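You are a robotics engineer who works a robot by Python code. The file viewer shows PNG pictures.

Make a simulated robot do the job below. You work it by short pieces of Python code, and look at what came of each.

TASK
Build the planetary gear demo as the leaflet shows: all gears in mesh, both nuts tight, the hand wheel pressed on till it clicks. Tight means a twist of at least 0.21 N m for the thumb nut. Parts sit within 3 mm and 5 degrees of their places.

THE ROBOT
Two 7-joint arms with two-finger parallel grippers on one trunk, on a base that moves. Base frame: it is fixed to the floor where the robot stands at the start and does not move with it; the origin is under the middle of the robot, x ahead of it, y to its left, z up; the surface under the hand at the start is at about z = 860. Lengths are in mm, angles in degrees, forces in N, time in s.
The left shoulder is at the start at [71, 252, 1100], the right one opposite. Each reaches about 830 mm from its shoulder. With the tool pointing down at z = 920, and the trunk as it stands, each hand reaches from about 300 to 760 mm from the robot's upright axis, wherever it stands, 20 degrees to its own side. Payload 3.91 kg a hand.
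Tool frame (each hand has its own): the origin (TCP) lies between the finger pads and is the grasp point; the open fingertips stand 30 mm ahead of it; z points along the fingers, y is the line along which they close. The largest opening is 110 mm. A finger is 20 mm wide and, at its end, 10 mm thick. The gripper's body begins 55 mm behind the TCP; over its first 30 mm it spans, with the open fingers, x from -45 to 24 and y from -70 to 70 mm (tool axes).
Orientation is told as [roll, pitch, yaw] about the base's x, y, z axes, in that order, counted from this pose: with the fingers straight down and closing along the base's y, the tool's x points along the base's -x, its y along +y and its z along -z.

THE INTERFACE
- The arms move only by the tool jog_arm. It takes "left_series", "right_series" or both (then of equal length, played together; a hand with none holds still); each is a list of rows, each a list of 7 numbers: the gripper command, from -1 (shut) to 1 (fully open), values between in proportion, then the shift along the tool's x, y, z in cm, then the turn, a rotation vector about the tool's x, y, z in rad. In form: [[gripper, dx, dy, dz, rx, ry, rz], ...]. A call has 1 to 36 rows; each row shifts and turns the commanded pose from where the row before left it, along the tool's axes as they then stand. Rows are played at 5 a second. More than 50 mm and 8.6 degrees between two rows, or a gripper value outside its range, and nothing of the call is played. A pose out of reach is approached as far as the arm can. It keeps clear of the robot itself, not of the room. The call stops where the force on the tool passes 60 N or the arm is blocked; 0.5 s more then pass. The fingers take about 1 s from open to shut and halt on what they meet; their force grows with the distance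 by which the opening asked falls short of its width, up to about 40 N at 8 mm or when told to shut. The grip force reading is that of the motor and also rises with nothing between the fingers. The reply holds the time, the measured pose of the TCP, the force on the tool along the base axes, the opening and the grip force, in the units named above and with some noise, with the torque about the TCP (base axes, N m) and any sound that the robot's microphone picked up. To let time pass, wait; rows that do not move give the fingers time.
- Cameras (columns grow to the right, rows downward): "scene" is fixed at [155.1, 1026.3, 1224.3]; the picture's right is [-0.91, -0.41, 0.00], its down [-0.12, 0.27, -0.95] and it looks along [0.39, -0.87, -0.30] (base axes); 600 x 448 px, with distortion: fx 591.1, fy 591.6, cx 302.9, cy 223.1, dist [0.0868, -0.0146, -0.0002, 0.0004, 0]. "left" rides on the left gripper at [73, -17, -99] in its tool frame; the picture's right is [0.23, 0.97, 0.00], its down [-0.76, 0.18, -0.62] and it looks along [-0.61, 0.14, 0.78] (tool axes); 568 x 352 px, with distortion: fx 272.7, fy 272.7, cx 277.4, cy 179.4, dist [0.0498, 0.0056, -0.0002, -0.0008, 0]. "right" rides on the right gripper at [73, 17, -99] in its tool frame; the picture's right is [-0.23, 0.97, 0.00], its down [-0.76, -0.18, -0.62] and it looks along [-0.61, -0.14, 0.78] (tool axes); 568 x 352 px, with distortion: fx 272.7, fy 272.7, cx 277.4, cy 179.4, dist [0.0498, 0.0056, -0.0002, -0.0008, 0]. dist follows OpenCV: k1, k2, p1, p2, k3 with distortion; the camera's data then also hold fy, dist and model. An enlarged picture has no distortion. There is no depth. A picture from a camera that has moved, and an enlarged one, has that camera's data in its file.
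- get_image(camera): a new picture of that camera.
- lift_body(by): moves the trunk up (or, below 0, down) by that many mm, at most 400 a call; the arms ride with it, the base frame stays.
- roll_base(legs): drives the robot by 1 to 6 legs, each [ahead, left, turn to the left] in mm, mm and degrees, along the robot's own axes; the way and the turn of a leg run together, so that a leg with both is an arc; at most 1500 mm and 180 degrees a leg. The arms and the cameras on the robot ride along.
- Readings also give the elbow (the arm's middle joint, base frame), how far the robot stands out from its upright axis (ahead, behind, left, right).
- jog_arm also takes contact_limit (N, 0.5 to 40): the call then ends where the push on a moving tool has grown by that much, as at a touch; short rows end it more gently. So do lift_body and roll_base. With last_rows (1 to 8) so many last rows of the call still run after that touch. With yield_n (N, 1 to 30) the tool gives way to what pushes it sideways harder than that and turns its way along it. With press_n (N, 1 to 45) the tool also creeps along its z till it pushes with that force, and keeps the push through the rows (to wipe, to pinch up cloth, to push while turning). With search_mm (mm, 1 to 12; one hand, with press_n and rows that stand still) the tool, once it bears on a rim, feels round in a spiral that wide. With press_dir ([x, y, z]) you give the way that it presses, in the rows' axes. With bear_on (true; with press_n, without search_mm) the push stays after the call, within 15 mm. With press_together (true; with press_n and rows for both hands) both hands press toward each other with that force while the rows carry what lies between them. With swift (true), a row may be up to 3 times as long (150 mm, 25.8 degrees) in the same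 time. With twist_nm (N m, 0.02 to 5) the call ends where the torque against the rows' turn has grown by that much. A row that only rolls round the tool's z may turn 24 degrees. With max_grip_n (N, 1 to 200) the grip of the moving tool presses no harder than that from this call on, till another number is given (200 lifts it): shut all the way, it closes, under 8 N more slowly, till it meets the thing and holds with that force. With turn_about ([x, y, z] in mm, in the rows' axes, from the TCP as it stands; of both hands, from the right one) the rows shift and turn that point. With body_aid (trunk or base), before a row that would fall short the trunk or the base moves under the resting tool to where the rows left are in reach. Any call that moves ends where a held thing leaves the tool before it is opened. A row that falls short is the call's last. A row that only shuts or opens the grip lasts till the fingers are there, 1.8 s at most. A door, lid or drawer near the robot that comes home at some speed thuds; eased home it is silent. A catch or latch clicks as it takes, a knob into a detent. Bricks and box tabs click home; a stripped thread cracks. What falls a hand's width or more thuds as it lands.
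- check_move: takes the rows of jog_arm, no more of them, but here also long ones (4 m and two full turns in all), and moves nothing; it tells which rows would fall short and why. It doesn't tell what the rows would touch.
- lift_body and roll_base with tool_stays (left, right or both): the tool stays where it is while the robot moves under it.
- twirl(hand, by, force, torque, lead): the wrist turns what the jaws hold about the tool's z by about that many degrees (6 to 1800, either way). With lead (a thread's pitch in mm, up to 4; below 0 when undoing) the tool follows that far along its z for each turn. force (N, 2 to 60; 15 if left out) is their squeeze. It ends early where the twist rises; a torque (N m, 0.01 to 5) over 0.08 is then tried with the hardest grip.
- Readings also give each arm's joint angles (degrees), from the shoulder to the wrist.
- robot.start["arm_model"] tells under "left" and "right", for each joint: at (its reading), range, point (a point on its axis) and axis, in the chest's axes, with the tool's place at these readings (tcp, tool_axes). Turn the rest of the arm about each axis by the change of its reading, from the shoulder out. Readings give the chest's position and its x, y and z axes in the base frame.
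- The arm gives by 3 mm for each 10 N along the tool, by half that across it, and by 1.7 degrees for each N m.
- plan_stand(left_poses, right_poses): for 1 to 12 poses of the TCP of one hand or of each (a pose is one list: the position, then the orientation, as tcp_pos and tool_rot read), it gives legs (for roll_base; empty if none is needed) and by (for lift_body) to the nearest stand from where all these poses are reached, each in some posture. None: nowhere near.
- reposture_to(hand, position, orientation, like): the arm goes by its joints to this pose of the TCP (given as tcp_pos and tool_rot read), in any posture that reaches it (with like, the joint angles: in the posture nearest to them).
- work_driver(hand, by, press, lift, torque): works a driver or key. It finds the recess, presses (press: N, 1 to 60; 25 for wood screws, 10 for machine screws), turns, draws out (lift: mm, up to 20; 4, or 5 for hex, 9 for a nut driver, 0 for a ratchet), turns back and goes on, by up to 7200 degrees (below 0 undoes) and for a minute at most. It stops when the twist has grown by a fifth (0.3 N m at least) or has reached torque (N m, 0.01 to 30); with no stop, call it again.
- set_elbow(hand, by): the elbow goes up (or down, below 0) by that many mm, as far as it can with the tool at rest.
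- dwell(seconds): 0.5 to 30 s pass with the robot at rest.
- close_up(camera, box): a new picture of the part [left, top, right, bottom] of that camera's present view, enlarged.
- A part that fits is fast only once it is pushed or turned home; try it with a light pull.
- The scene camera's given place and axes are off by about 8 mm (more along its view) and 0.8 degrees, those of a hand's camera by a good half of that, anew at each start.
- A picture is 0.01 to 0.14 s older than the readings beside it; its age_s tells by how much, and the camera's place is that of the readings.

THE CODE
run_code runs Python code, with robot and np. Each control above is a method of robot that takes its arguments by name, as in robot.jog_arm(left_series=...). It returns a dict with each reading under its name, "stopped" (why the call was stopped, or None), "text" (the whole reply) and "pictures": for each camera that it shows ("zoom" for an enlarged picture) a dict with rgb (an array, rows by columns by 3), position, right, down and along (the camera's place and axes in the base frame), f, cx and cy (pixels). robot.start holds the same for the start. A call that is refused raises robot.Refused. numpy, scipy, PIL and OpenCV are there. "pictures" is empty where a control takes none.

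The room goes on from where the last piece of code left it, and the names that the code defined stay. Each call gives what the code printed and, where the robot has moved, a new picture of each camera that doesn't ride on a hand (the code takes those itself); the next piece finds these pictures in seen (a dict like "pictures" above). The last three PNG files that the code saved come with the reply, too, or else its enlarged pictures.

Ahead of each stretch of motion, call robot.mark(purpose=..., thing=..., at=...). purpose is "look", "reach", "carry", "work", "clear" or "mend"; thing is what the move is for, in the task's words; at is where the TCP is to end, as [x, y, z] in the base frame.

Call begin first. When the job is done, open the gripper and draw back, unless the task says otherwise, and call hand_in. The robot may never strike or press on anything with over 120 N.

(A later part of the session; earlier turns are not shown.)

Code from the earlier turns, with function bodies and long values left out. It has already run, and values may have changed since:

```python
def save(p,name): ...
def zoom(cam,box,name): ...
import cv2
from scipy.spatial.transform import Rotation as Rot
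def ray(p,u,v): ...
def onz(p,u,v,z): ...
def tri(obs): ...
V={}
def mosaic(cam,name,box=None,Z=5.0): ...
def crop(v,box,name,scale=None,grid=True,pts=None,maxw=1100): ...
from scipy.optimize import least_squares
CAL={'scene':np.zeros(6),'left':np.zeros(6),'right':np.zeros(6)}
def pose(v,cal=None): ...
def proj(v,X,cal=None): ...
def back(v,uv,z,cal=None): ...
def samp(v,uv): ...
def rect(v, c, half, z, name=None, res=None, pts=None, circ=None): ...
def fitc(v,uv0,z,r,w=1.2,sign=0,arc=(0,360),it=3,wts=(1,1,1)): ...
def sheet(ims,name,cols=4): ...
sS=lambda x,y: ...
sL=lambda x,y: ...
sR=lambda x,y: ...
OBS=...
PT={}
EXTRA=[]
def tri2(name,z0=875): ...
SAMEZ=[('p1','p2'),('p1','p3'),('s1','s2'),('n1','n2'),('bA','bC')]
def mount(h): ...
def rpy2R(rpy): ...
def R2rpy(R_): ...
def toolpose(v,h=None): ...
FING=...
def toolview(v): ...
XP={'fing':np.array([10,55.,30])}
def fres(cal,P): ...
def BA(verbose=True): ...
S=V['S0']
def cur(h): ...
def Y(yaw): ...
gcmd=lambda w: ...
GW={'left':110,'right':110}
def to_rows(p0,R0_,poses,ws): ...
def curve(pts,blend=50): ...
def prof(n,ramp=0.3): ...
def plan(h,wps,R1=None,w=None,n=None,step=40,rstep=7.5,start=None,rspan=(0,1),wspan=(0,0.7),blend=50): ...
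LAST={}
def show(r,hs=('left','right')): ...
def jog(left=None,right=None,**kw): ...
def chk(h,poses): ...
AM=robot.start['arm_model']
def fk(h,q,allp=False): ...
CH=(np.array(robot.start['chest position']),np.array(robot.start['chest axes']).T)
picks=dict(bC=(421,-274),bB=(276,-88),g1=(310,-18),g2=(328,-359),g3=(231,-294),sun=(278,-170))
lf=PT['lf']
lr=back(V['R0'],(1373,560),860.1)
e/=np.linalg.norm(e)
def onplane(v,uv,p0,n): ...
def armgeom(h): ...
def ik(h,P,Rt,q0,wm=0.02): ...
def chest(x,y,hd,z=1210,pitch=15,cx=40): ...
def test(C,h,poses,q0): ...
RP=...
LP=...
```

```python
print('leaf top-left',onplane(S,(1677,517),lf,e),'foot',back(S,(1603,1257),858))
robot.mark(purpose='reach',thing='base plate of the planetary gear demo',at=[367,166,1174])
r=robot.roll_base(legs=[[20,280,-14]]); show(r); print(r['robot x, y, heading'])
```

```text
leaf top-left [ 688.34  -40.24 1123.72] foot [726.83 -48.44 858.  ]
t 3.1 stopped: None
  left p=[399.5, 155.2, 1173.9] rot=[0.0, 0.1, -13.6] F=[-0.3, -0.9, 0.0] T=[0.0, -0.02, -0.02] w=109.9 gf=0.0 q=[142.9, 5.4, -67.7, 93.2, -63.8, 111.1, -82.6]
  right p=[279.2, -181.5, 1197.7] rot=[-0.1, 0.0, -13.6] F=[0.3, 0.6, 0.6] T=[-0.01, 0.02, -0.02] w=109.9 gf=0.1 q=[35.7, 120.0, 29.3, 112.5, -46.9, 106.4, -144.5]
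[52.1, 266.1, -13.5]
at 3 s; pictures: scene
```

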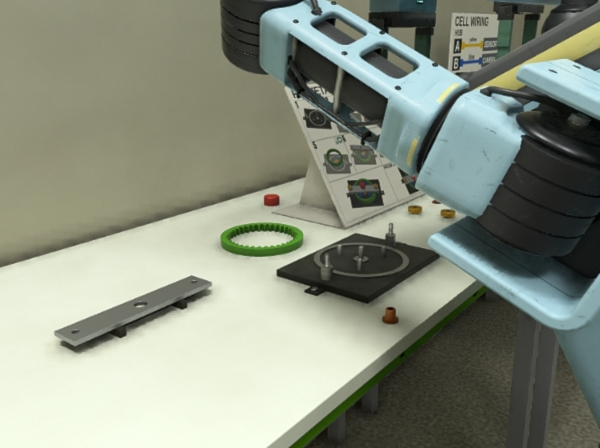

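```python
r=robot.lift_body(by=100,tool_stays='both'); show(r); print(r['chest position'],r['chest axes'],r['trunk travel left (down, up)'],r['left_elbow'],r['right_elbow'])
CH=(np.array(r['chest position']),np.array(r['chest axes']).T)
mosaic('left','L1',[0,0,568,270]); mosaic('right','R1',[0,0,568,270])
for h in ['left','right']:
    p_,R_=cur(h); print(p_,R2rpy(R_))
def overlay(vn,name,box=[0,0,2840,1400]):
    crop(V[vn],box,name,maxw=1500,pts=[proj(V[vn],PT[n]) for n in PT if n not in XP])
overlay('L1','a.png');overlay('R1','b.png')
```

```text
t 5.3 stopped: None
  left p=[400.1, 155.7, 1174.3] rot=[-0.1, 0.1, -13.6] F=[-0.6, -0.9, 0.1] T=[-0.03, 0.01, -0.02] w=109.9 gf=0.0 q=[123.7, 9.0, -79.0, 100.6, -72.2, 99.9, -85.3]
  right p=[279.8, -181.1, 1197.1] rot=[-0.1, 0.1, -13.6] F=[-0.3, -0.6, -0.4] T=[0.02, 0.0, 0.02] w=109.9 gf=0.0 q=[18.8, 115.3, 19.9, 122.3, -58.0, 92.2, -142.7]
[73.4, 263.5, 1213.1] [[0.9221, -0.2244, -0.3153], [0.2365, 0.9716, 0.0], [0.3064, -0.0746, 0.949]] [-464.0, 50.0] [467.7, 450.4, 1299.9] [-10.5, -281.1, 1358.9]
[ 399.78  156.64 1172.42] [ -0.09   0.2  -13.55]
[ 279.13 -179.82 1196.39] [ -0.02   0.01 -13.6 ]
at 5 s; pictures: scene, a.png, b.png
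```

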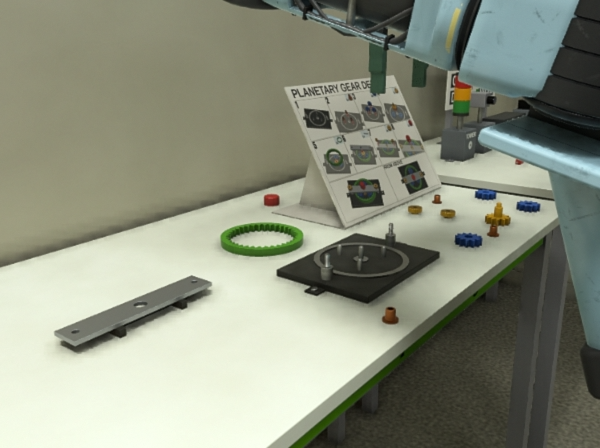

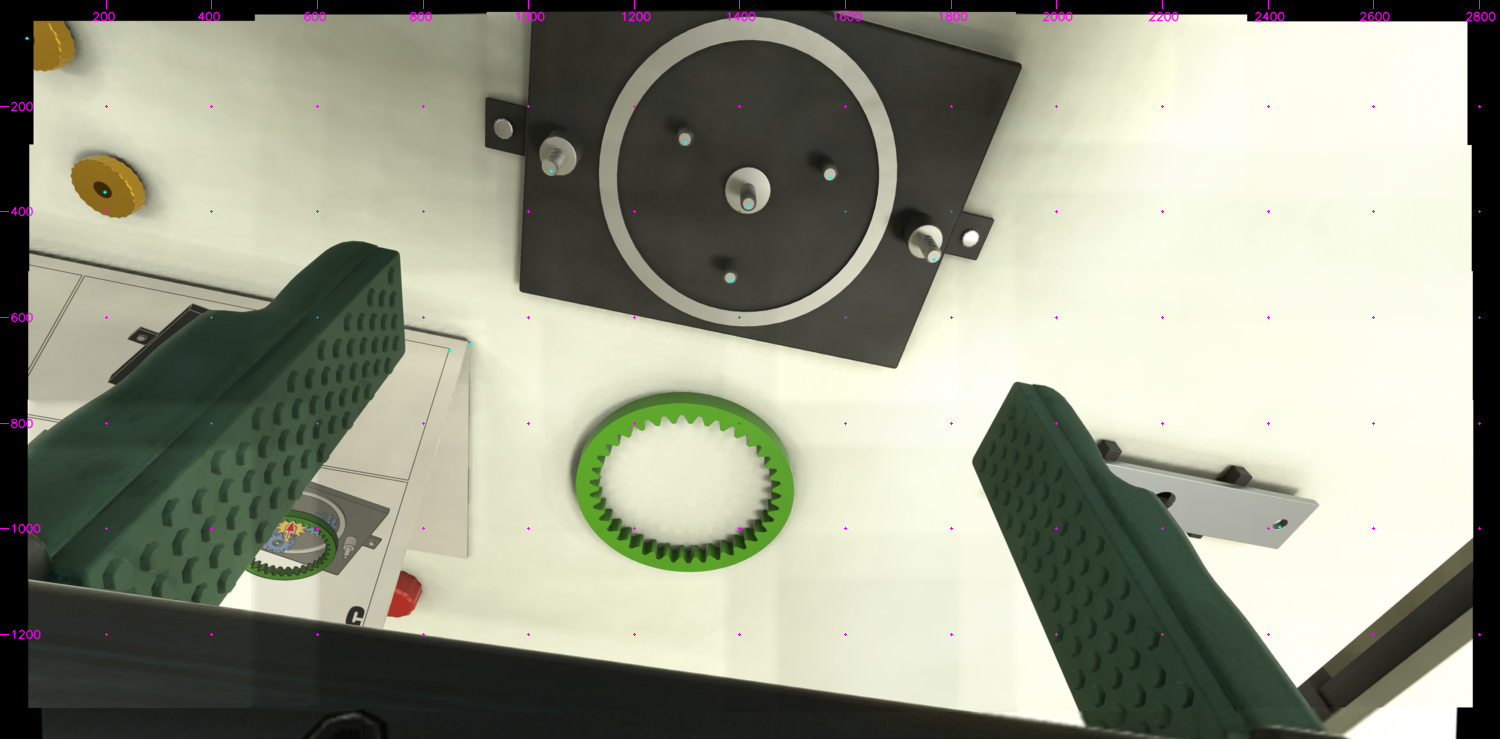

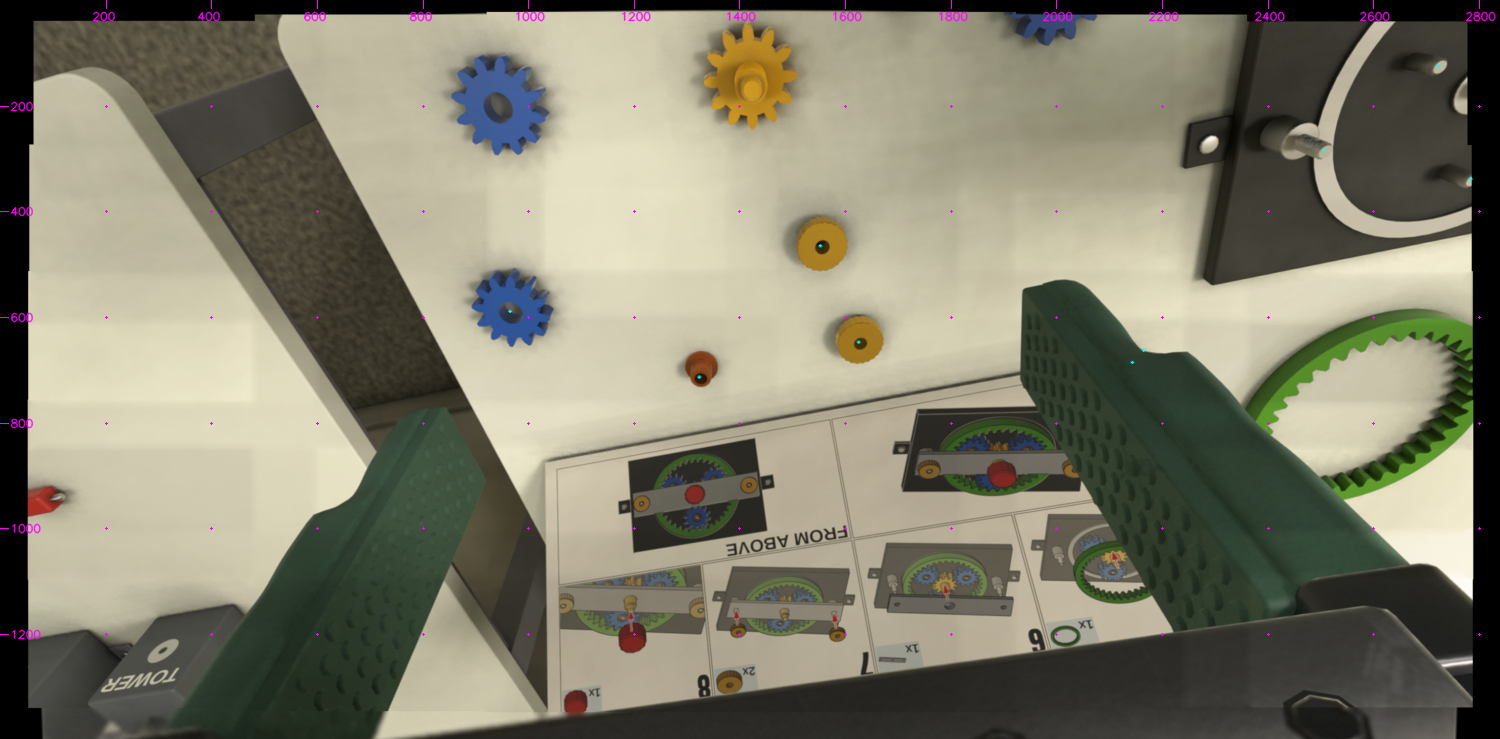

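```python
def fuse(v,rd):
    h=v['cam']; p,R_=toolpose(v); p2=np.array(rd[h+'_tcp_pos']); R2=rpy2R(rd[h+'_tool_rot'])
    p=(p+p2)/2; R_=Rot.from_matrix(np.array([R_,R2])).mean().as_matrix(); t,M=mount(h); Rc=R_@M
    v.update(position=p+R_@t,right=Rc[:,0],down=Rc[:,1],along=Rc[:,2],q=np.array(rd[h+'_joint angles']),w=rd[h+'_width'])
for n in ['L0','R0']: fuse(V[n],robot.start)
for n in ['L1','R1']: fuse(V[n],LAST)
def pose(v,cal=None):
    cal=CAL if cal is None else cal
    c=cal[v['cam']]; Rm=np.c_[v['right'],v['down'],v['along']]
    d=cal.get(v.get('name'),None)
    if d is not None: c=c+d
    return v['position']+Rm@c[:3], Rm@Rot.from_rotvec(np.radians(c[3:6])).as_matrix()
def toolview(v):
    t,M=mount(v['cam']); w=dict(v); w.update(position=t,right=M[:,0],down=M[:,1],along=M[:,2],name=None); return w
def tpose(v):
    # refined tool pose of a view
    o,Rm=pose(v); t,M=pose(toolview(v)); Rt=Rm@M.T; return o-Rt@t,Rt
def BA(verbose=True):
    names=sorted({n for d in OBS.values() for n in d}); n0=len(names); names+=list(XP)
    cs=['scene','left','right']+[n for n in OBS if V[n]['cam']!='scene']; m=6*len(cs)
    x0=np.r_[np.concatenate([CAL.get(c,np.zeros(6)) for c in cs]),np.concatenate([PT[n] if n in PT else XP[n] if n in XP else tri2(n) for n in names])]
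    def un(x): return {c:x[6*i:6*i+6] for i,c in enumerate(cs)},{n:x[m+3*i:m+3+3*i] for i,n in enumerate(names)}
    def res(x):
        cal,P=un(x); r=[cal['scene']/[8,8,12,.8,.8,.8],cal['left']/[4,4,8,.5,.5,.5],cal['right']/[4,4,8,.5,.5,.5]]
        r+=[cal[c]/[.45,.45,.45,.06,.06,.06] for c in cs[3:]]
        for vn,d in OBS.items():
            r.append(((proj(V[vn],np.array([P[n] for n in d]),cal)-np.array(list(d.values())))/0.7).ravel())
        r.append([(P[a][2]-P[b][2])/0.1 for a,b in SAMEZ if a in P and b in P])
        r.append([(P[a][2]-875)/100 for a in names[:n0]])
        for e_ in EXTRA: r.append(e_(cal,P))
        return np.concatenate(r)
    o=least_squares(res,x0,loss='soft_l1',f_scale=2,x_scale='jac',max_nfev=25); cal,P=un(o.x); CAL.update(cal); PT.update(P)
    sd=np.sqrt(np.diag(np.linalg.inv(o.jac.T@o.jac))); sc,sp=un(sd)
    for k in cs[:3]: print(k,cal[k],'+-',sc[k])
    for k in cs[3:][-4:]: print(k,cal[k])
    if verbose:
        for n in P:
            rr=[np.abs(proj(V[vn],P[n])-d[n]).max() for vn,d in OBS.items() if n in d]
            print(n,P[n],'+-',sp[n],np.round(rr,1))
    print('cost',o.cost)
RAD=dict(bA=4.3,bB=4.3,bC=4.3,pc=2.9,p1=2.9,p2=2.9,p3=2.9,s1=3,s2=3,n1=4.2,n2=4.2,g1=7.3,g2=7.3,g3=7.3,h1=4.5,h2=4.5,h0=8.5)
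def addobs(vn,names,name='a.png',w=1.3,off=(0,0),store=True):
    v=V[vn]; ims=[]; out={}
    for n in names:
        uv=proj(v,PT[n])+off; sg=-1 if n[0] in 'ps' else 1 if n[0] in 'bn' else 0
        f=fitc(v,uv,PT[n][2],RAD[n],w=w,sign=sg); out[n]=f
        if store: OBS.setdefault(vn,{})[n]=tuple(f['uv'])
        print(vn,n,'d',(f['c']-PT[n])[:2],'r %.2f mad %.2f'%(f['r'],f['mad']))
        im=rect(v,f['c'],RAD[n]*2.2,PT[n][2],res=RAD[n]*4.4/220,pts=f['P'][::3]); cv2.putText(im,vn+n,(5,20),0,0.6,(255,0,0),2); ims.append(im)
    if name: sheet(ims,name,6)
    return ims
PT['g3']=back(V['R1'],sL(498.5,108),870.3); OBS['S0']['g3']=tuple(fitc(S,sS(1361,119),870.3,7.3,sign=1)['uv'])
OBS['S0']['g1']=tuple(fitc(S,sS(1199,210),870.3,7.3,sign=1)['uv']); OBS['S0']['bB']=(2905.5,1337.7)
SAMEZ+=[('g2','g3'),('g2','g1'),('bA','bB')]
ims=addobs('L1',['pc','p1','p2','p3','s1','s2','n1'],None,off=(-1,-5.5),w=0.9)+addobs('R1',['g2','g3','n1','n2','bC','s2','p3'],None,off=(2,2),w=.9)
sheet(ims,'a.png',7)
BA()
c=back(V['R1'],sL(752,88),901)
sheet([rect(V['R1'],c,30,901),crop(V['L1'],[700,1050,830,1200],None,scale=4.)],'b.png')
```

```text
L1 pc d [-0.73 -0.85] r 2.84 mad 0.02
L1 p1 d [-0.85 -0.92] r 2.84 mad 0.02
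L1 p2 d [-0.69 -1.04] r 2.84 mad 0.02
L1 p3 d [-0.76 -1.04] r 2.85 mad 0.03
L1 s1 d [-0.69 -0.6 ] r 3.09 mad 0.05
L1 s2 d [-0.95  0.04] r 3.83 mad 0.20
L1 n1 d [-1.7   0.28] r 4.08 mad 0.29
R1 g2 d [ 1.24 -1.31] r 7.37 mad 0.06
R1 g3 d [-0.33 -0.22] r 7.46 mad 0.05
R1 n1 d [ 1.8  -0.13] r 4.18 mad 0.05
R1 n2 d [ 1.53 -0.09] r 4.19 mad 0.03
R1 bC d [ 1.79 -0.67] r 4.15 mad 0.04
R1 s2 d [1.72 0.37] r 3.30 mad 0.12
R1 p3 d [1.42 0.16] r 2.89 mad 0.05
scene [-5.25  4.73 -0.35 -0.26 -0.25  0.18] +- [1.79 1.63 2.68 0.06 0.09 0.11]
left [ 3.79 -1.28 14.88  0.24 -0.12  0.12] +- [0.27 0.53 1.23 0.16 0.09 0.08]
right [ 0.49 -5.05  7.21  0.33  0.25 -0.24] +- [0.3  0.52 1.3  0.15 0.1  0.08]
L0 [ 0.05 -0.15 -0.08  0.02 -0.    0.07]
R0 [-0.02  0.27 -0.16 -0.02 -0.    0.01]
L1 [-0.04  0.26 -0.2  -0.01  0.   -0.08]
R1 [ 0.05 -0.4   0.46  0.03  0.01 -0.  ]
bA [350.49 331.9  874.52] +- [1.05 0.97 1.45] [0.1 0.1]
bB [275.05 -87.76 874.52] +- [0.91 1.41 1.46] [0.]
bC [ 420.56 -273.91  874.52] +- [1.05 0.54 1.45] [0.4 0.3 0.3 0.2]
g1 [309.06 -19.03 871.2 ] +- [0.97 1.2  1.47] [0.]
g2 [ 328.16 -358.71  871.2 ] +- [1.04 0.65 1.47] [0.3 0.3 0.5]
g3 [ 231.29 -293.39  871.21] +- [0.99 0.61 1.47] [0.4 0.2]
h1 [684.69 547.36 874.71] +- [1.54 1.59 1.71] [0.1 0.2]
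lf [540.75  -4.39 860.8 ] +- [1.17 0.57 1.58] [1.7 2.4 1.1]
lg [540.88 -14.86 868.47] +- [1.14 0.51 1.57] [0.7 1.1 0.7]
n1 [ 445.08 -171.18  870.97] +- [1.04 0.44 1.47] [0.3 0.4 0.4 0.5 0.3]
n2 [ 375.73 -169.35  870.97] +- [0.98 0.42 1.47] [0.5 0.3 0.4 0.3]
p1 [437.27 206.32 887.11] +- [1.   0.67 1.48] [0.6 0.2 0.3]
p2 [490.31 156.23 887.09] +- [1.05 0.6  1.48] [0.4 0.5 0.5]
p3 [420.31 135.37 887.12] +- [0.96 0.54 1.47] [0.2 0.4 1.  0.5]
pc [449.26 165.88 893.24] +- [0.99 0.59 1.48] [0.1 0.3 0.2]
s1 [471.31 258.67 908.14] +- [1.03 0.78 1.46] [0.3 0.5 0.6]
s2 [427.21  73.78 908.13] +- [0.92 0.45 1.45] [0.6 0.4 1.5 0.6]
fing [ 9.75 55.46 29.88] +- [0.13 0.48 0.5 ] []
cost 30.05167822526444
at 5 s; pictures: a.png, b.png
```

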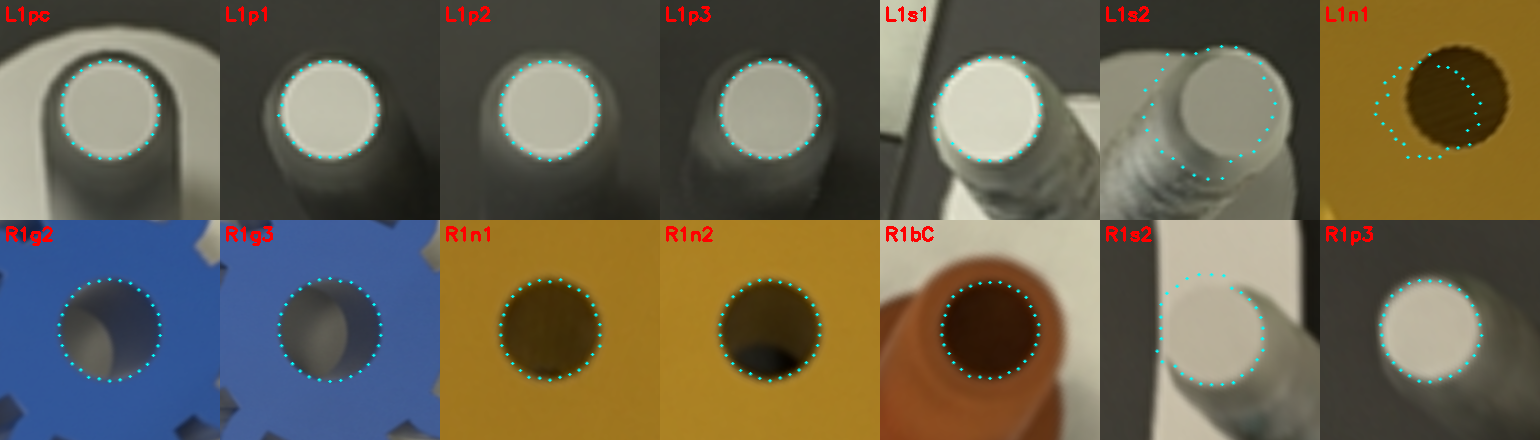

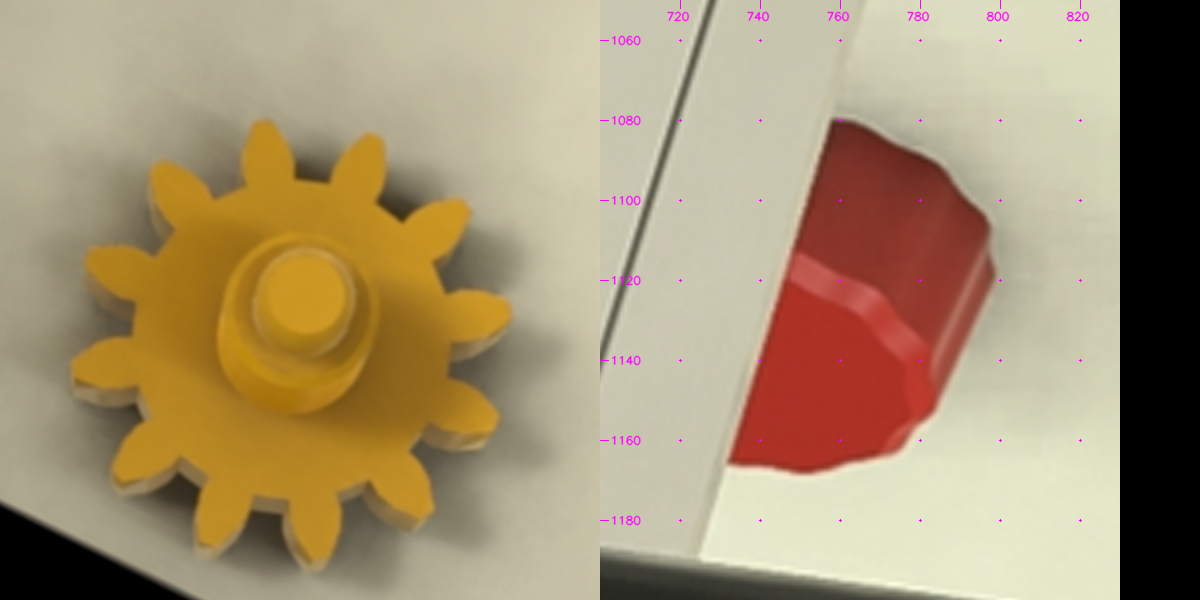

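```python
del OBS['L1']['s2'],OBS['L1']['n1'],OBS['R1']['s2']
BA(False)
def zat(v,uv,xy):
    o,_=pose(v); d=back(v,uv,800)-o; t=((np.array(xy[:2])-o[:2])@d[:2])/(d[:2]@d[:2]); return (o+t*d)[2]
print('bush',[zat(S,uv,PT['bA']) for uv in [(2304.8,1820.5),(2302.5,1879.5),(2302,1891.5)]])
for y in [0,20,40]:
    print(y,chk('left',[((350,332,1000),y),((350,332,892),y),((350,332,960),y),((437,206,960),y),((437,206,903),y)]))
for y in [-14,-30,-45]:
    print(y,chk('right',[((420,-274,1000),y),((420,-274,892),y),((420,-274,960),y),((390,-100,960),y)]))
    for n in ['bB','g1','g2','g3']:
        print('  ',n,chk('right',[((420,-274,1000),y),((420,-274,892),y),((420,-274,960),y),((390,-100,960),y),((*PT[n][:2],960),y),((*PT[n][:2],890),y)]))
```

```text
scene [-4.45  4.94 -1.32 -0.25 -0.29  0.19] +- [1.79 1.7  2.88 0.06 0.09 0.11]
left [ 3.55 -1.22 15.    0.27 -0.04  0.18] +- [0.34 0.54 1.22 0.17 0.12 0.08]
right [ 0.33 -4.97  7.24  0.36  0.31 -0.24] +- [0.3  0.53 1.29 0.16 0.1  0.08]
L0 [ 0.05  0.01 -0.44  0.01  0.    0.01]
R0 [ 0.05  0.31 -0.1  -0.03 -0.    0.01]
L1 [-0.01 -0.01  0.18 -0.01 -0.   -0.  ]
R1 [-0.02 -0.31  0.32  0.03  0.01 -0.01]
cost 21.756639598076607
bush [np.float64(874.6856533201817), np.float64(860.0039148847123), np.float64(856.9970192564308)]
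0 every row is in reach
20 every row is in reach
40 every row is in reach
-14 every row is in reach
   bB every row is in reach
   g1 every row is in reach
   g2 every row is in reach
   g3 every row is in reach
-30 every row is in reach
   bB every row is in reach
   g1 every row is in reach
   g2 every row is in reach
   g3 every row is in reach
-45 every row is in reach
   bB every row is in reach
   g1 every row is in reach
   g2 every row is in reach
   g3 every row is in reach
at 5 s; pictures: scene
```

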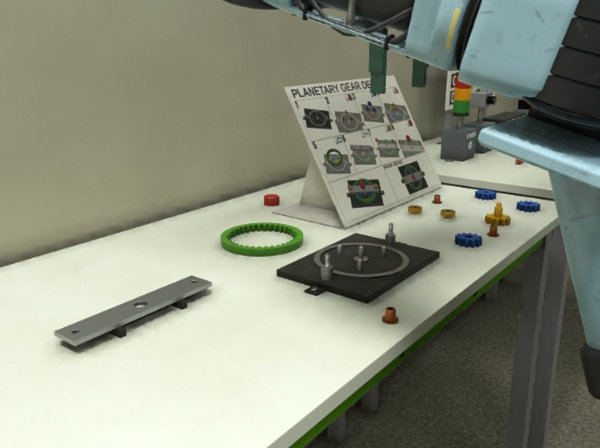

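```python
TZ=857.0
def cur(h):
    p=robot.get_image(camera=h)['pictures'][h]
    p1,R1=toolpose({k:np.array(p[k],float) for k in ['position','right','down','along']},h)
    p2=np.array(LAST[h+'_tcp_pos']); R2=rpy2R(LAST[h+'_tool_rot'])
    return (p1+p2)/2,Rot.from_matrix(np.array([R1,R2])).mean().as_matrix()
def both(la,ra):
    n=max(len(plan('left',**la)),len(plan('right',**ra)))
    return plan('left',n=n,**la),plan('right',n=n,**ra)
def look(h,name,box=[130,0,440,230]):
    v=mosaic(h,name,box); fuse(v,LAST); return v
a=PT['bA'];c=PT['bC']
lr_,rr_=both(dict(wps=[(a[0]+3,a[1]-10,1010),(a[0],a[1],935)],R1=15,w=40),dict(wps=[(c[0]-15,c[1]+5,1010),(c[0],c[1],935)],R1=-20,w=40))
print(len(lr_),robot.check_move(left_series=lr_,right_series=rr_)['text'])
robot.mark(purpose='reach',thing='bushes',at=[a[0],a[1],892])
r=jog(lr_,rr_); print(r['chest position'])
look('left','L2');look('right','R2')
for h in ['left','right']:
    p_,R_=cur(h); print(p_,R2rpy(R_))
overlay('L2','a.png');overlay('R2','b.png')
```

```text
11 every row is in reach
t 7.9 stopped: None
  left p=[351.1, 332.6, 936.8] rot=[-0.1, 0.1, 14.9] F=[0.3, -0.2, 0.9] T=[0.01, 0.0, -0.01] w=39.8 gf=0.1 q=[100.0, 38.6, -100.8, 140.1, -106.6, 84.8, -48.5]
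  right p=[419.8, -272.2, 936.2] rot=[-0.2, 0.0, -19.7] F=[-0.3, 0.3, 0.4] T=[-0.01, 0.0, 0.03] w=39.8 gf=0.1 q=[-39.8, 128.6, 25.5, 91.5, -67.2, 53.4, -152.7]
  > left joints allow a turn about the tool's z of: [130.0, -230.0]
  > right joints allow a turn about the tool's z of: [340.0, -20.0]
[73.1, 263.6, 1213.4]
[350.94 332.65 935.47] [-0.07 -0.01 14.91]
[ 419.76 -272.52  936.25] [ -0.21  -0.05 -19.71]
at 8 s; pictures: scene, a.png, b.png
```

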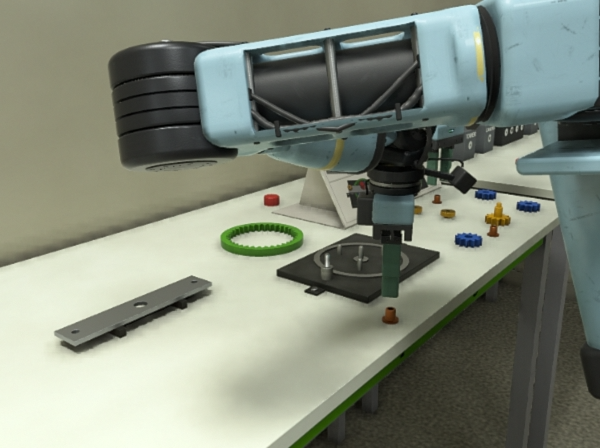

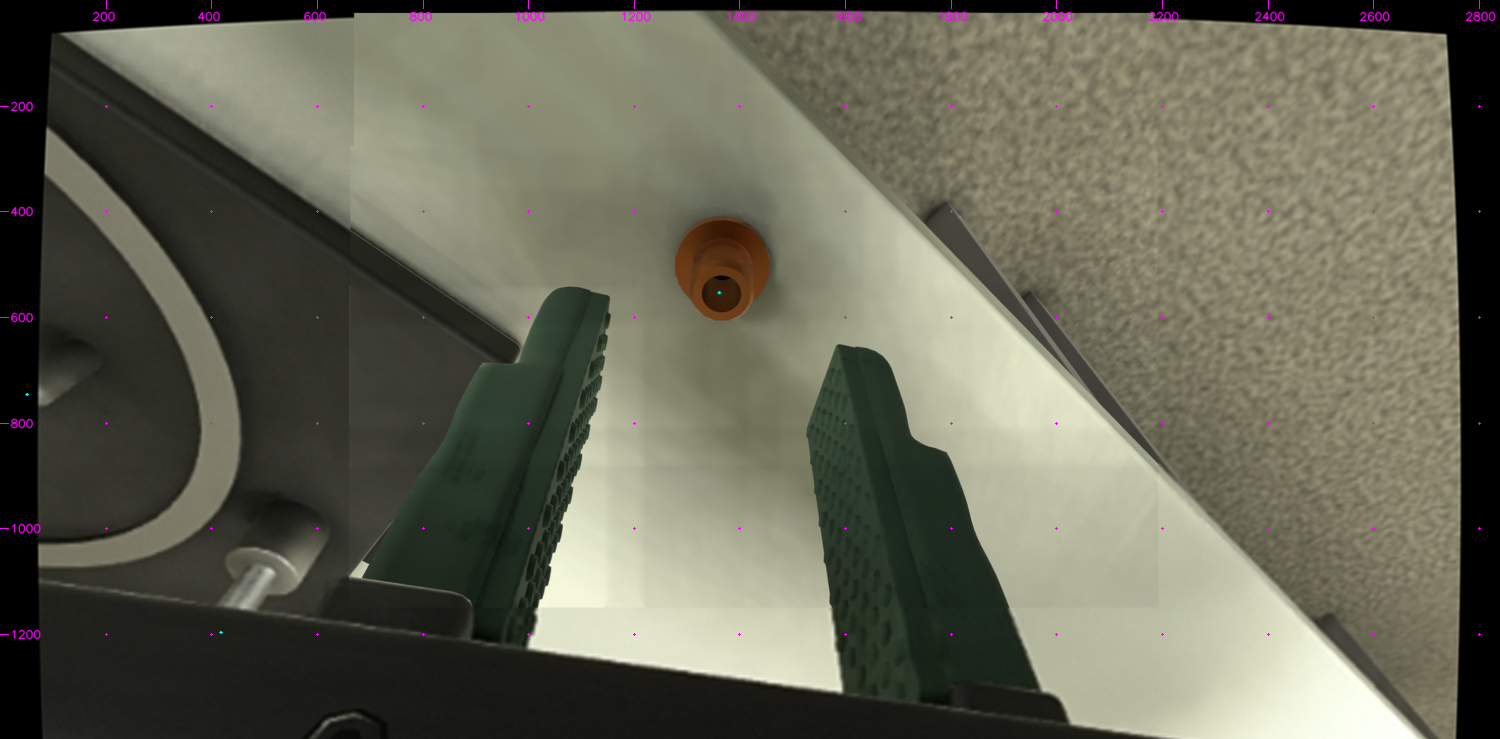

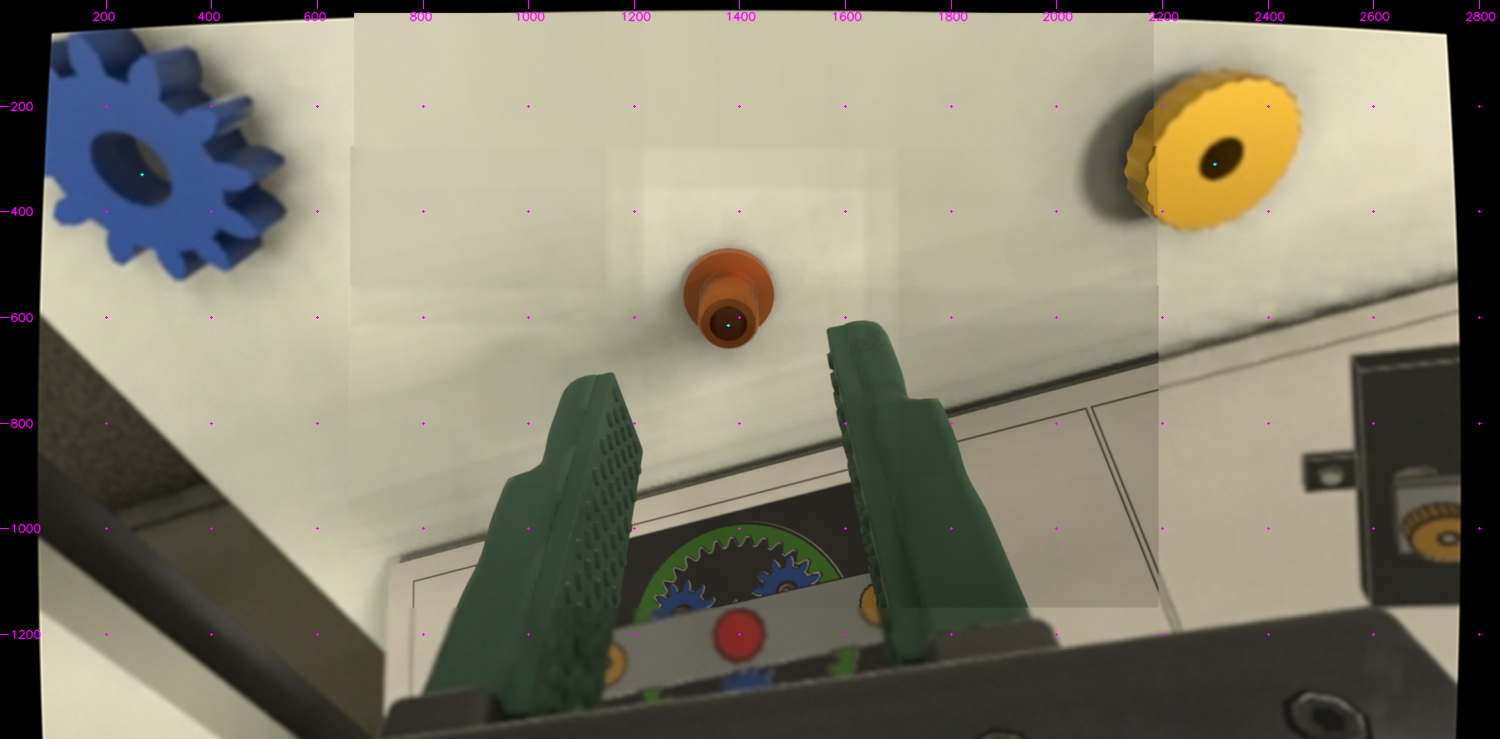

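```python
look('left','L2',[0,0,440,250]);look('right','R2',[0,0,568,230])
S2=mosaic('scene','S2',[350,140,480,335],Z=5.9)
def tips(h,v,w=None):
    p,R_=tpose(v); w=v['w'] if w is None else w
    return np.array([p+R_@[sx*9.75,sy*(w/2+.45),30] for sx in (1,-1) for sy in (1,-1)])
ims=[crop(S2,[2200,1620,2420,1930],None,scale=2.5,pts=proj(S2,tips('left',V['L2']))),crop(S2,[2480,900,2700,1210],None,scale=2.5,pts=proj(S2,tips('right',V['R2'])))]
sheet(ims,'a.png')
ims=[crop(V['L2'],[1050,500,1700,850],None,scale=2.,pts=proj(V['L2'],tips('left',V['L2']))),crop(V['R2'],[1050,550,1700,900],None,scale=2.,pts=proj(V['R2'],tips('right',V['R2'])))]
sheet(ims,'b.png',1)
ims=addobs('L2',['bA'],None)+addobs('R2',['bC'],None)+addobs('R2',['g2'],None,off=(-20,-11))+addobs('R2',['n1'],None,off=(13,-10))
sheet(ims,'c.png')
```

```text
L2 bA d [0.07 0.55] r 4.27 mad 0.00
R2 bC d [-0.3  0.2] r 4.29 mad 0.02
R2 g2 d [-1.46 -0.94] r 7.50 mad 0.04
R2 n1 d [-0.08  1.39] r 4.28 mad 0.04
at 8 s; pictures: a.png, b.png, c.png
```

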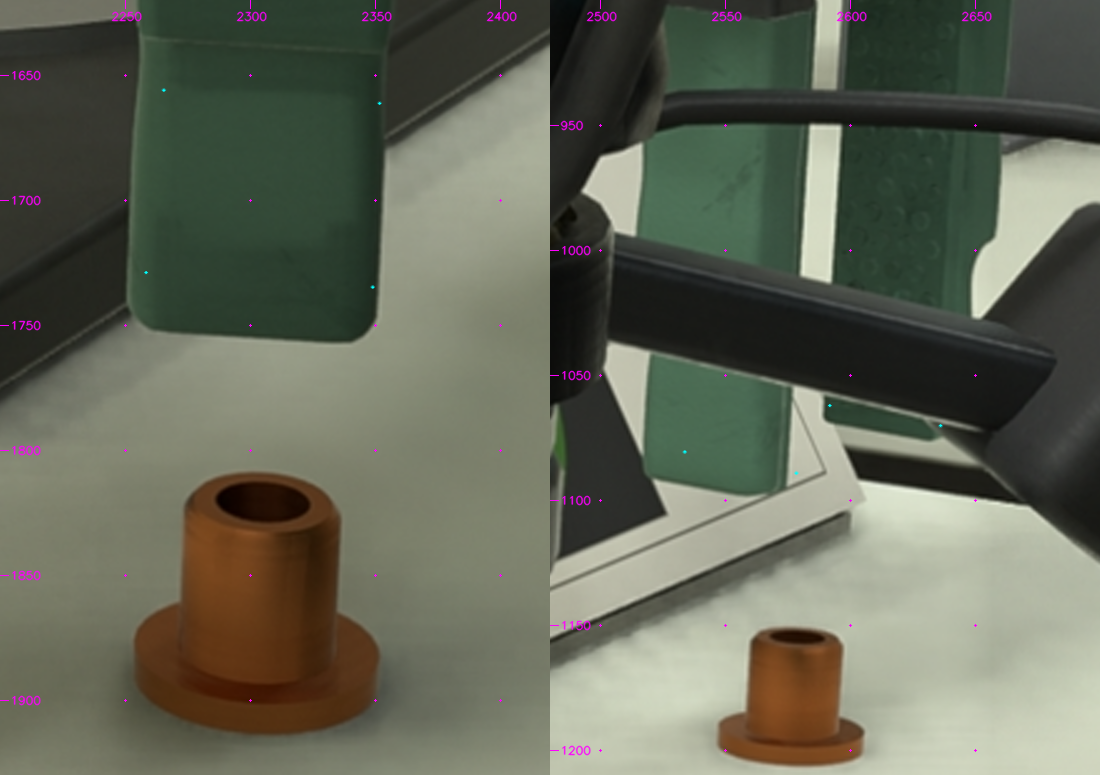

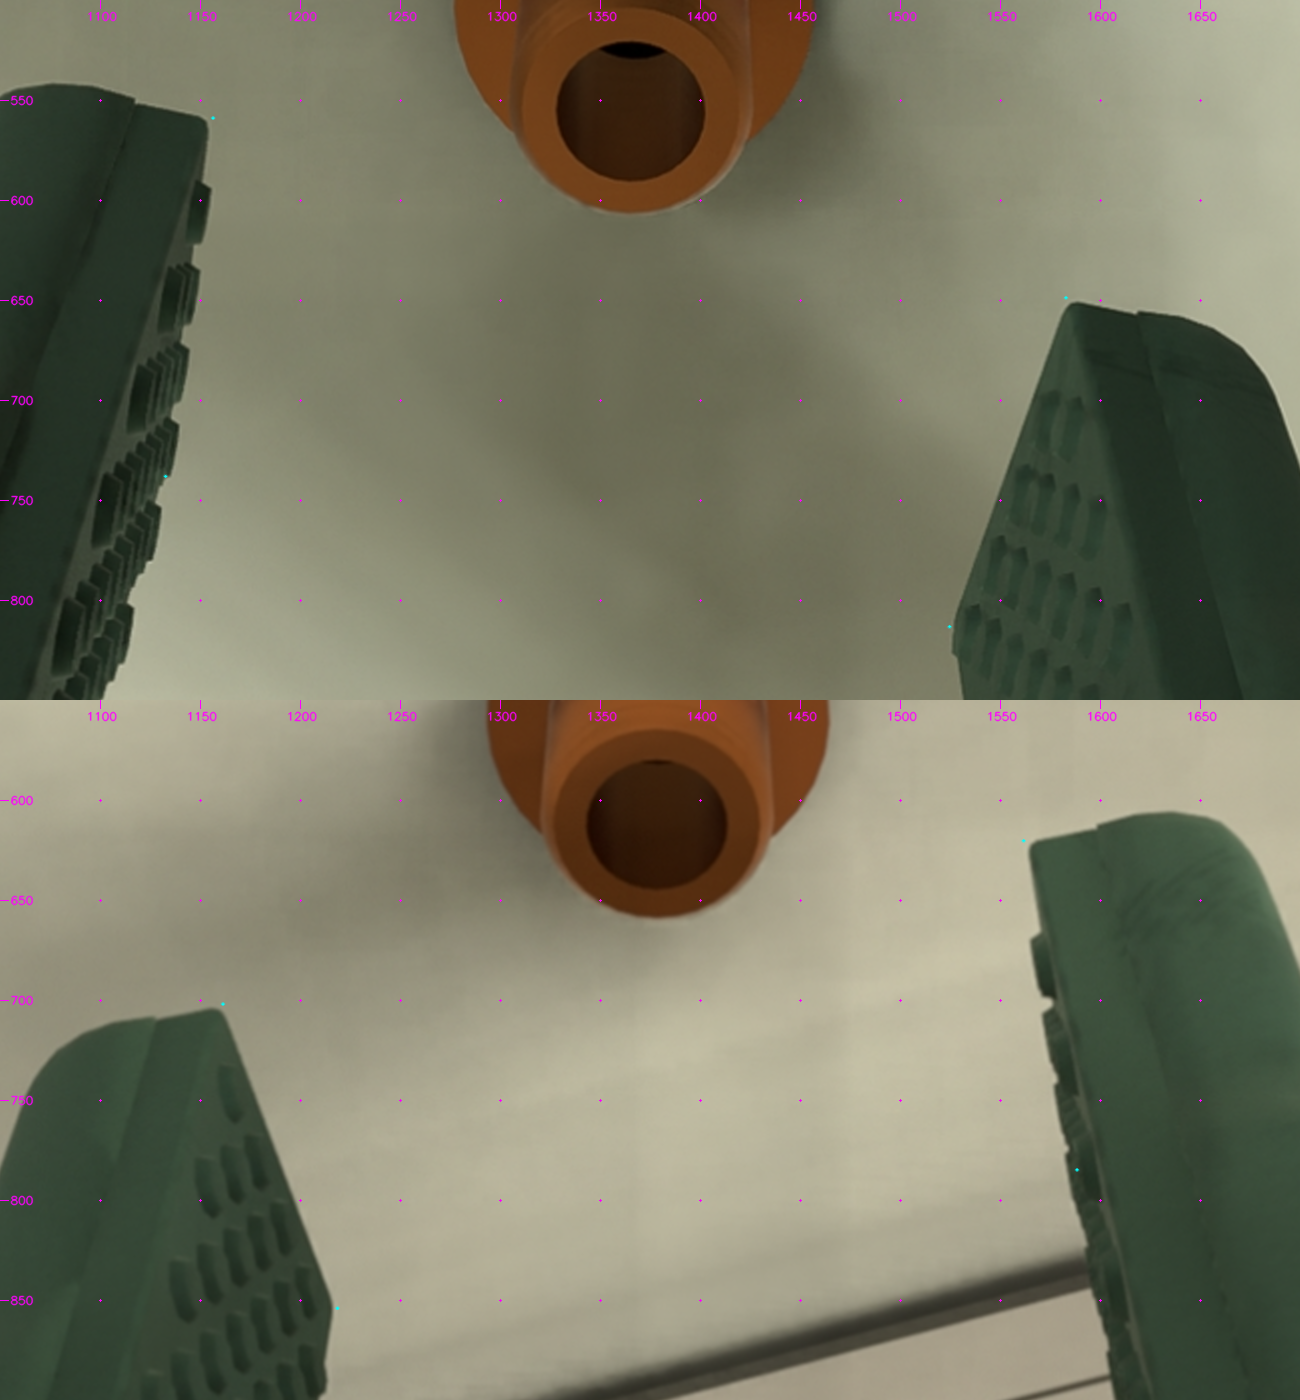

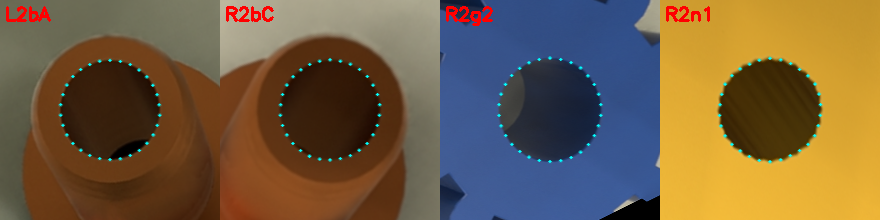

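```python
FING2={'left':{(1,-1):(1154,559),(1,1):(1585,650.5),(-1,1):(1526,813)},'right':{(1,-1):(1159.5,703.5),(-1,-1):(1216.5,853),(1,1):(1564,621.5)}}
def fres(cal,P):
    a,b,z=P['fing']; r=[(P['fing']-[10,55.6,30])/[0.7,0.5,0.5]]
    for h,vn in [('left','L0'),('right','R0')]:
        tv=toolview(V[vn])
        for (sx,sy),uv in FING[h].items(): r.append((proj(tv,[sx*a,sy*b,z],cal)-uv)/2.)
        for (sx,sy),uv in FING2[h].items(): r.append((proj(tv,[sx*a,sy*(b-35.05),z],cal)-uv)/1.5)
    return np.concatenate(r)
EXTRA[:]=[fres]
BA()
def tips(h,v,w=None):
    p,R_=tpose(v); w=v['w'] if w is None else w
    return np.array([p+R_@[sx*9.75,sy*(w/2+.7),30] for sx in (1,-1) for sy in (1,-1)])
ims=[crop(S2,[2200,1620,2420,1930],None,scale=2.5,pts=proj(S2,tips('left',V['L2']))),crop(S2,[2480,900,2700,1210],None,scale=2.5,pts=proj(S2,tips('right',V['R2'])))]
sheet(ims,'a.png')
print('bush',[zat(S,uv,PT['bA']) for uv in [(2304.8,1820.5),(2302.5,1879.5),(2302,1891.5)]])
for n in ['L2','R2']: p_,R_=tpose(V[n]); print(p_,R2rpy(R_))
```

```text
scene [-3.5   3.96  0.21 -0.22 -0.28  0.19] +- [1.23 1.14 2.   0.06 0.06 0.09]
left [ 3.51 -0.92 14.36  0.35 -0.02  0.19] +- [0.21 0.42 0.55 0.11 0.08 0.06]
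right [ 0.16 -4.8   6.64  0.4   0.37 -0.23] +- [0.22 0.42 0.57 0.11 0.08 0.06]
L1 [-0.11  0.02  0.07 -0.01 -0.01 -0.01]
R1 [-0.09 -0.24  0.04  0.03 -0.   -0.01]
L2 [-0.21 -0.19 -0.05  0.01 -0.01 -0.  ]
R2 [ 0.05 -0.16  0.92 -0.    0.    0.01]
bA [349.16 332.36 876.5 ] +- [0.52 0.49 0.87] [0.1 0.1 0.1]
bB [274.18 -86.81 876.5 ] +- [0.46 1.28 0.87] [0.]
bC [ 419.51 -272.81  876.5 ] +- [0.56 0.41 0.86] [0.3 0.4 0.4 0.1 0. ]
g1 [308.05 -18.   873.25] +- [0.49 1.09 0.87] [0.]
g2 [ 327.36 -357.49  873.25] +- [0.52 0.5  0.86] [0.3 0.2 0.1 0.1]
g3 [ 230.74 -292.41  873.25] +- [0.48 0.48 0.87] [0.1 0. ]
h1 [682.45 547.25 876.77] +- [1.04 1.06 1.08] [0.1 0.4]
lf [539.24  -3.64 862.9 ] +- [0.72 0.47 0.97] [1.9 2.8 1.2]
lg [539.37 -14.14 870.53] +- [0.68 0.38 0.95] [0.5 0.8 0.5]
n1 [ 443.92 -170.29  873.02] +- [0.56 0.33 0.86] [0.2 0.2 0.5 0.1 0.1]
n2 [ 374.71 -168.58  873.01] +- [0.49 0.33 0.86] [0.4 0.3 0.4 0.2]
p1 [435.97 206.66 888.96] +- [0.54 0.4  0.87] [0.4 0.3 0.2]
p2 [488.82 156.67 888.95] +- [0.6  0.38 0.87] [0.2 0.1 0.1]
p3 [419.1  135.83 888.97] +- [0.5  0.34 0.87] [0.1 0.1 0.  0.1]
pc [447.92 166.31 895.09] +- [0.54 0.36 0.88] [0.1 0.1 0.2]
s1 [469.93 258.8  910.02] +- [0.58 0.46 0.86] [0.2 0.2 0.2]
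s2 [425.94  73.97 910.02] +- [0.5  0.33 0.86] [0.2 0.2]
fing [ 9.73 55.69 29.89] +- [0.06 0.11 0.5 ] []
cost 26.911875899038126
bush [np.float64(876.4915250809318), np.float64(861.855572121275), np.float64(858.858085571138)]
[350.88 332.35 935.38] [-0.09 -0.   14.91]
[ 420.17 -272.73  935.43] [ -0.2   -0.06 -19.72]
at 8 s; pictures: a.png
```

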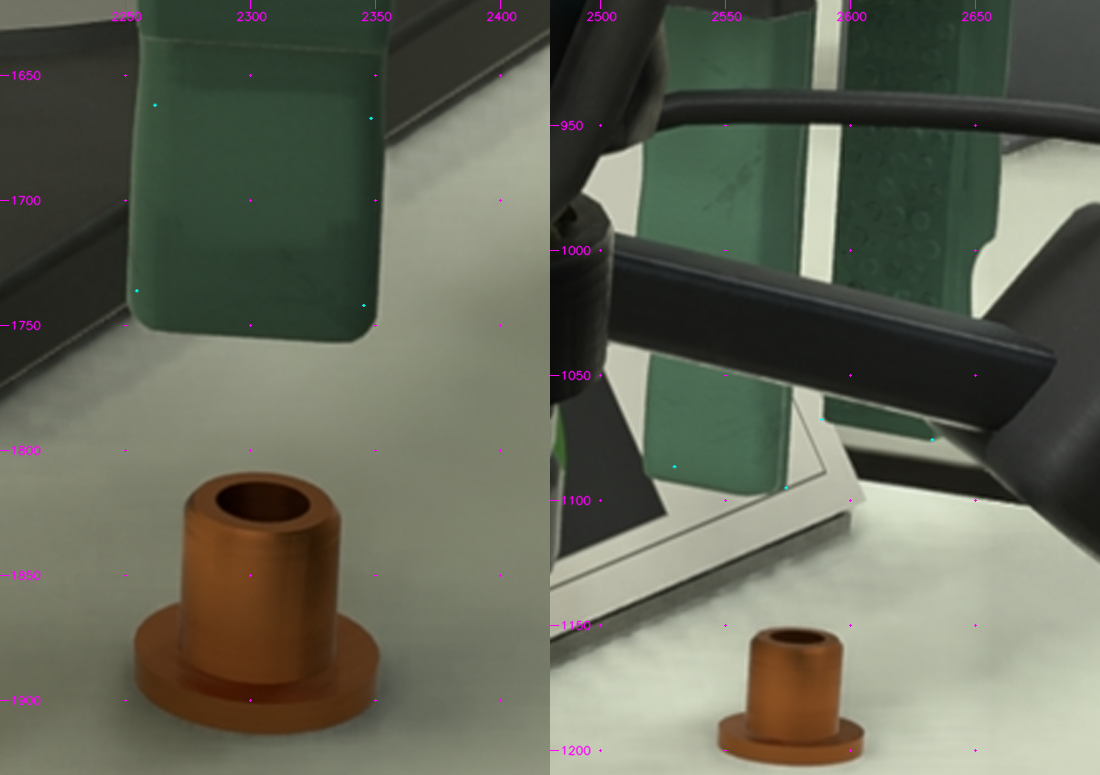

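```python
TZ=858.9
a=PT['bA'];c=PT['bC']
lr_,rr_=both(dict(wps=[(a[0],a[1],894.5)],R1=15,w=26,start=tpose(V['L2']),step=15),dict(wps=[(c[0],c[1],894.5)],R1=-20,w=26,start=tpose(V['R2']),step=15))
SHUT=[[-1,0,0,0,0,0,0]]
r=jog(lr_+SHUT,rr_+SHUT)
look('left','L3',[200,60,360,230]);look('right','R3',[200,60,360,230])
ims=addobs('L3',['bA'],None,store=False)+addobs('R3',['bC'],None,store=False)
sheet(ims,'c.png')
for n in ['L3','R3']: p_,R_=tpose(V[n]); print(p_,R2rpy(R_))
sheet([crop(V[n],[1100,450,1650,1100],None,scale=1.) for n in ['L3','R3']],'a.png')
```

```text
t 9.6 stopped: None
  left p=[349.3, 333.2, 894.8] rot=[0.0, 0.1, 14.9] F=[-0.2, 0.0, 0.1] T=[-0.01, 0.0, 0.02] w=12.6 gf=40.2 q=[95.6, 38.0, -105.6, 137.5, -114.2, 82.1, -48.8]
  right p=[419.8, -273.7, 893.2] rot=[0.5, 0.0, -20.3] F=[-0.3, -1.0, 0.3] T=[-0.01, 0.03, -0.01] w=12.7 gf=39.7 q=[-46.7, 129.6, 26.3, 88.8, -67.1, 48.4, -153.2]
  > left joints allow a turn about the tool's z of: [130.0, -240.0]
  > right joints allow a turn about the tool's z of: [340.0, -20.0]
L3 bA d [-0.01 -0.07] r 4.87 mad 0.31
R3 bC d [ 0.34 -0.63] r 4.23 mad 0.00
[348.77 334.03 894.8 ] [-0.01  0.01 14.88]
[ 419.96 -273.7   893.26] [  0.53   0.01 -20.27]
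at 10 s; pictures: scene, c.png, a.png
```

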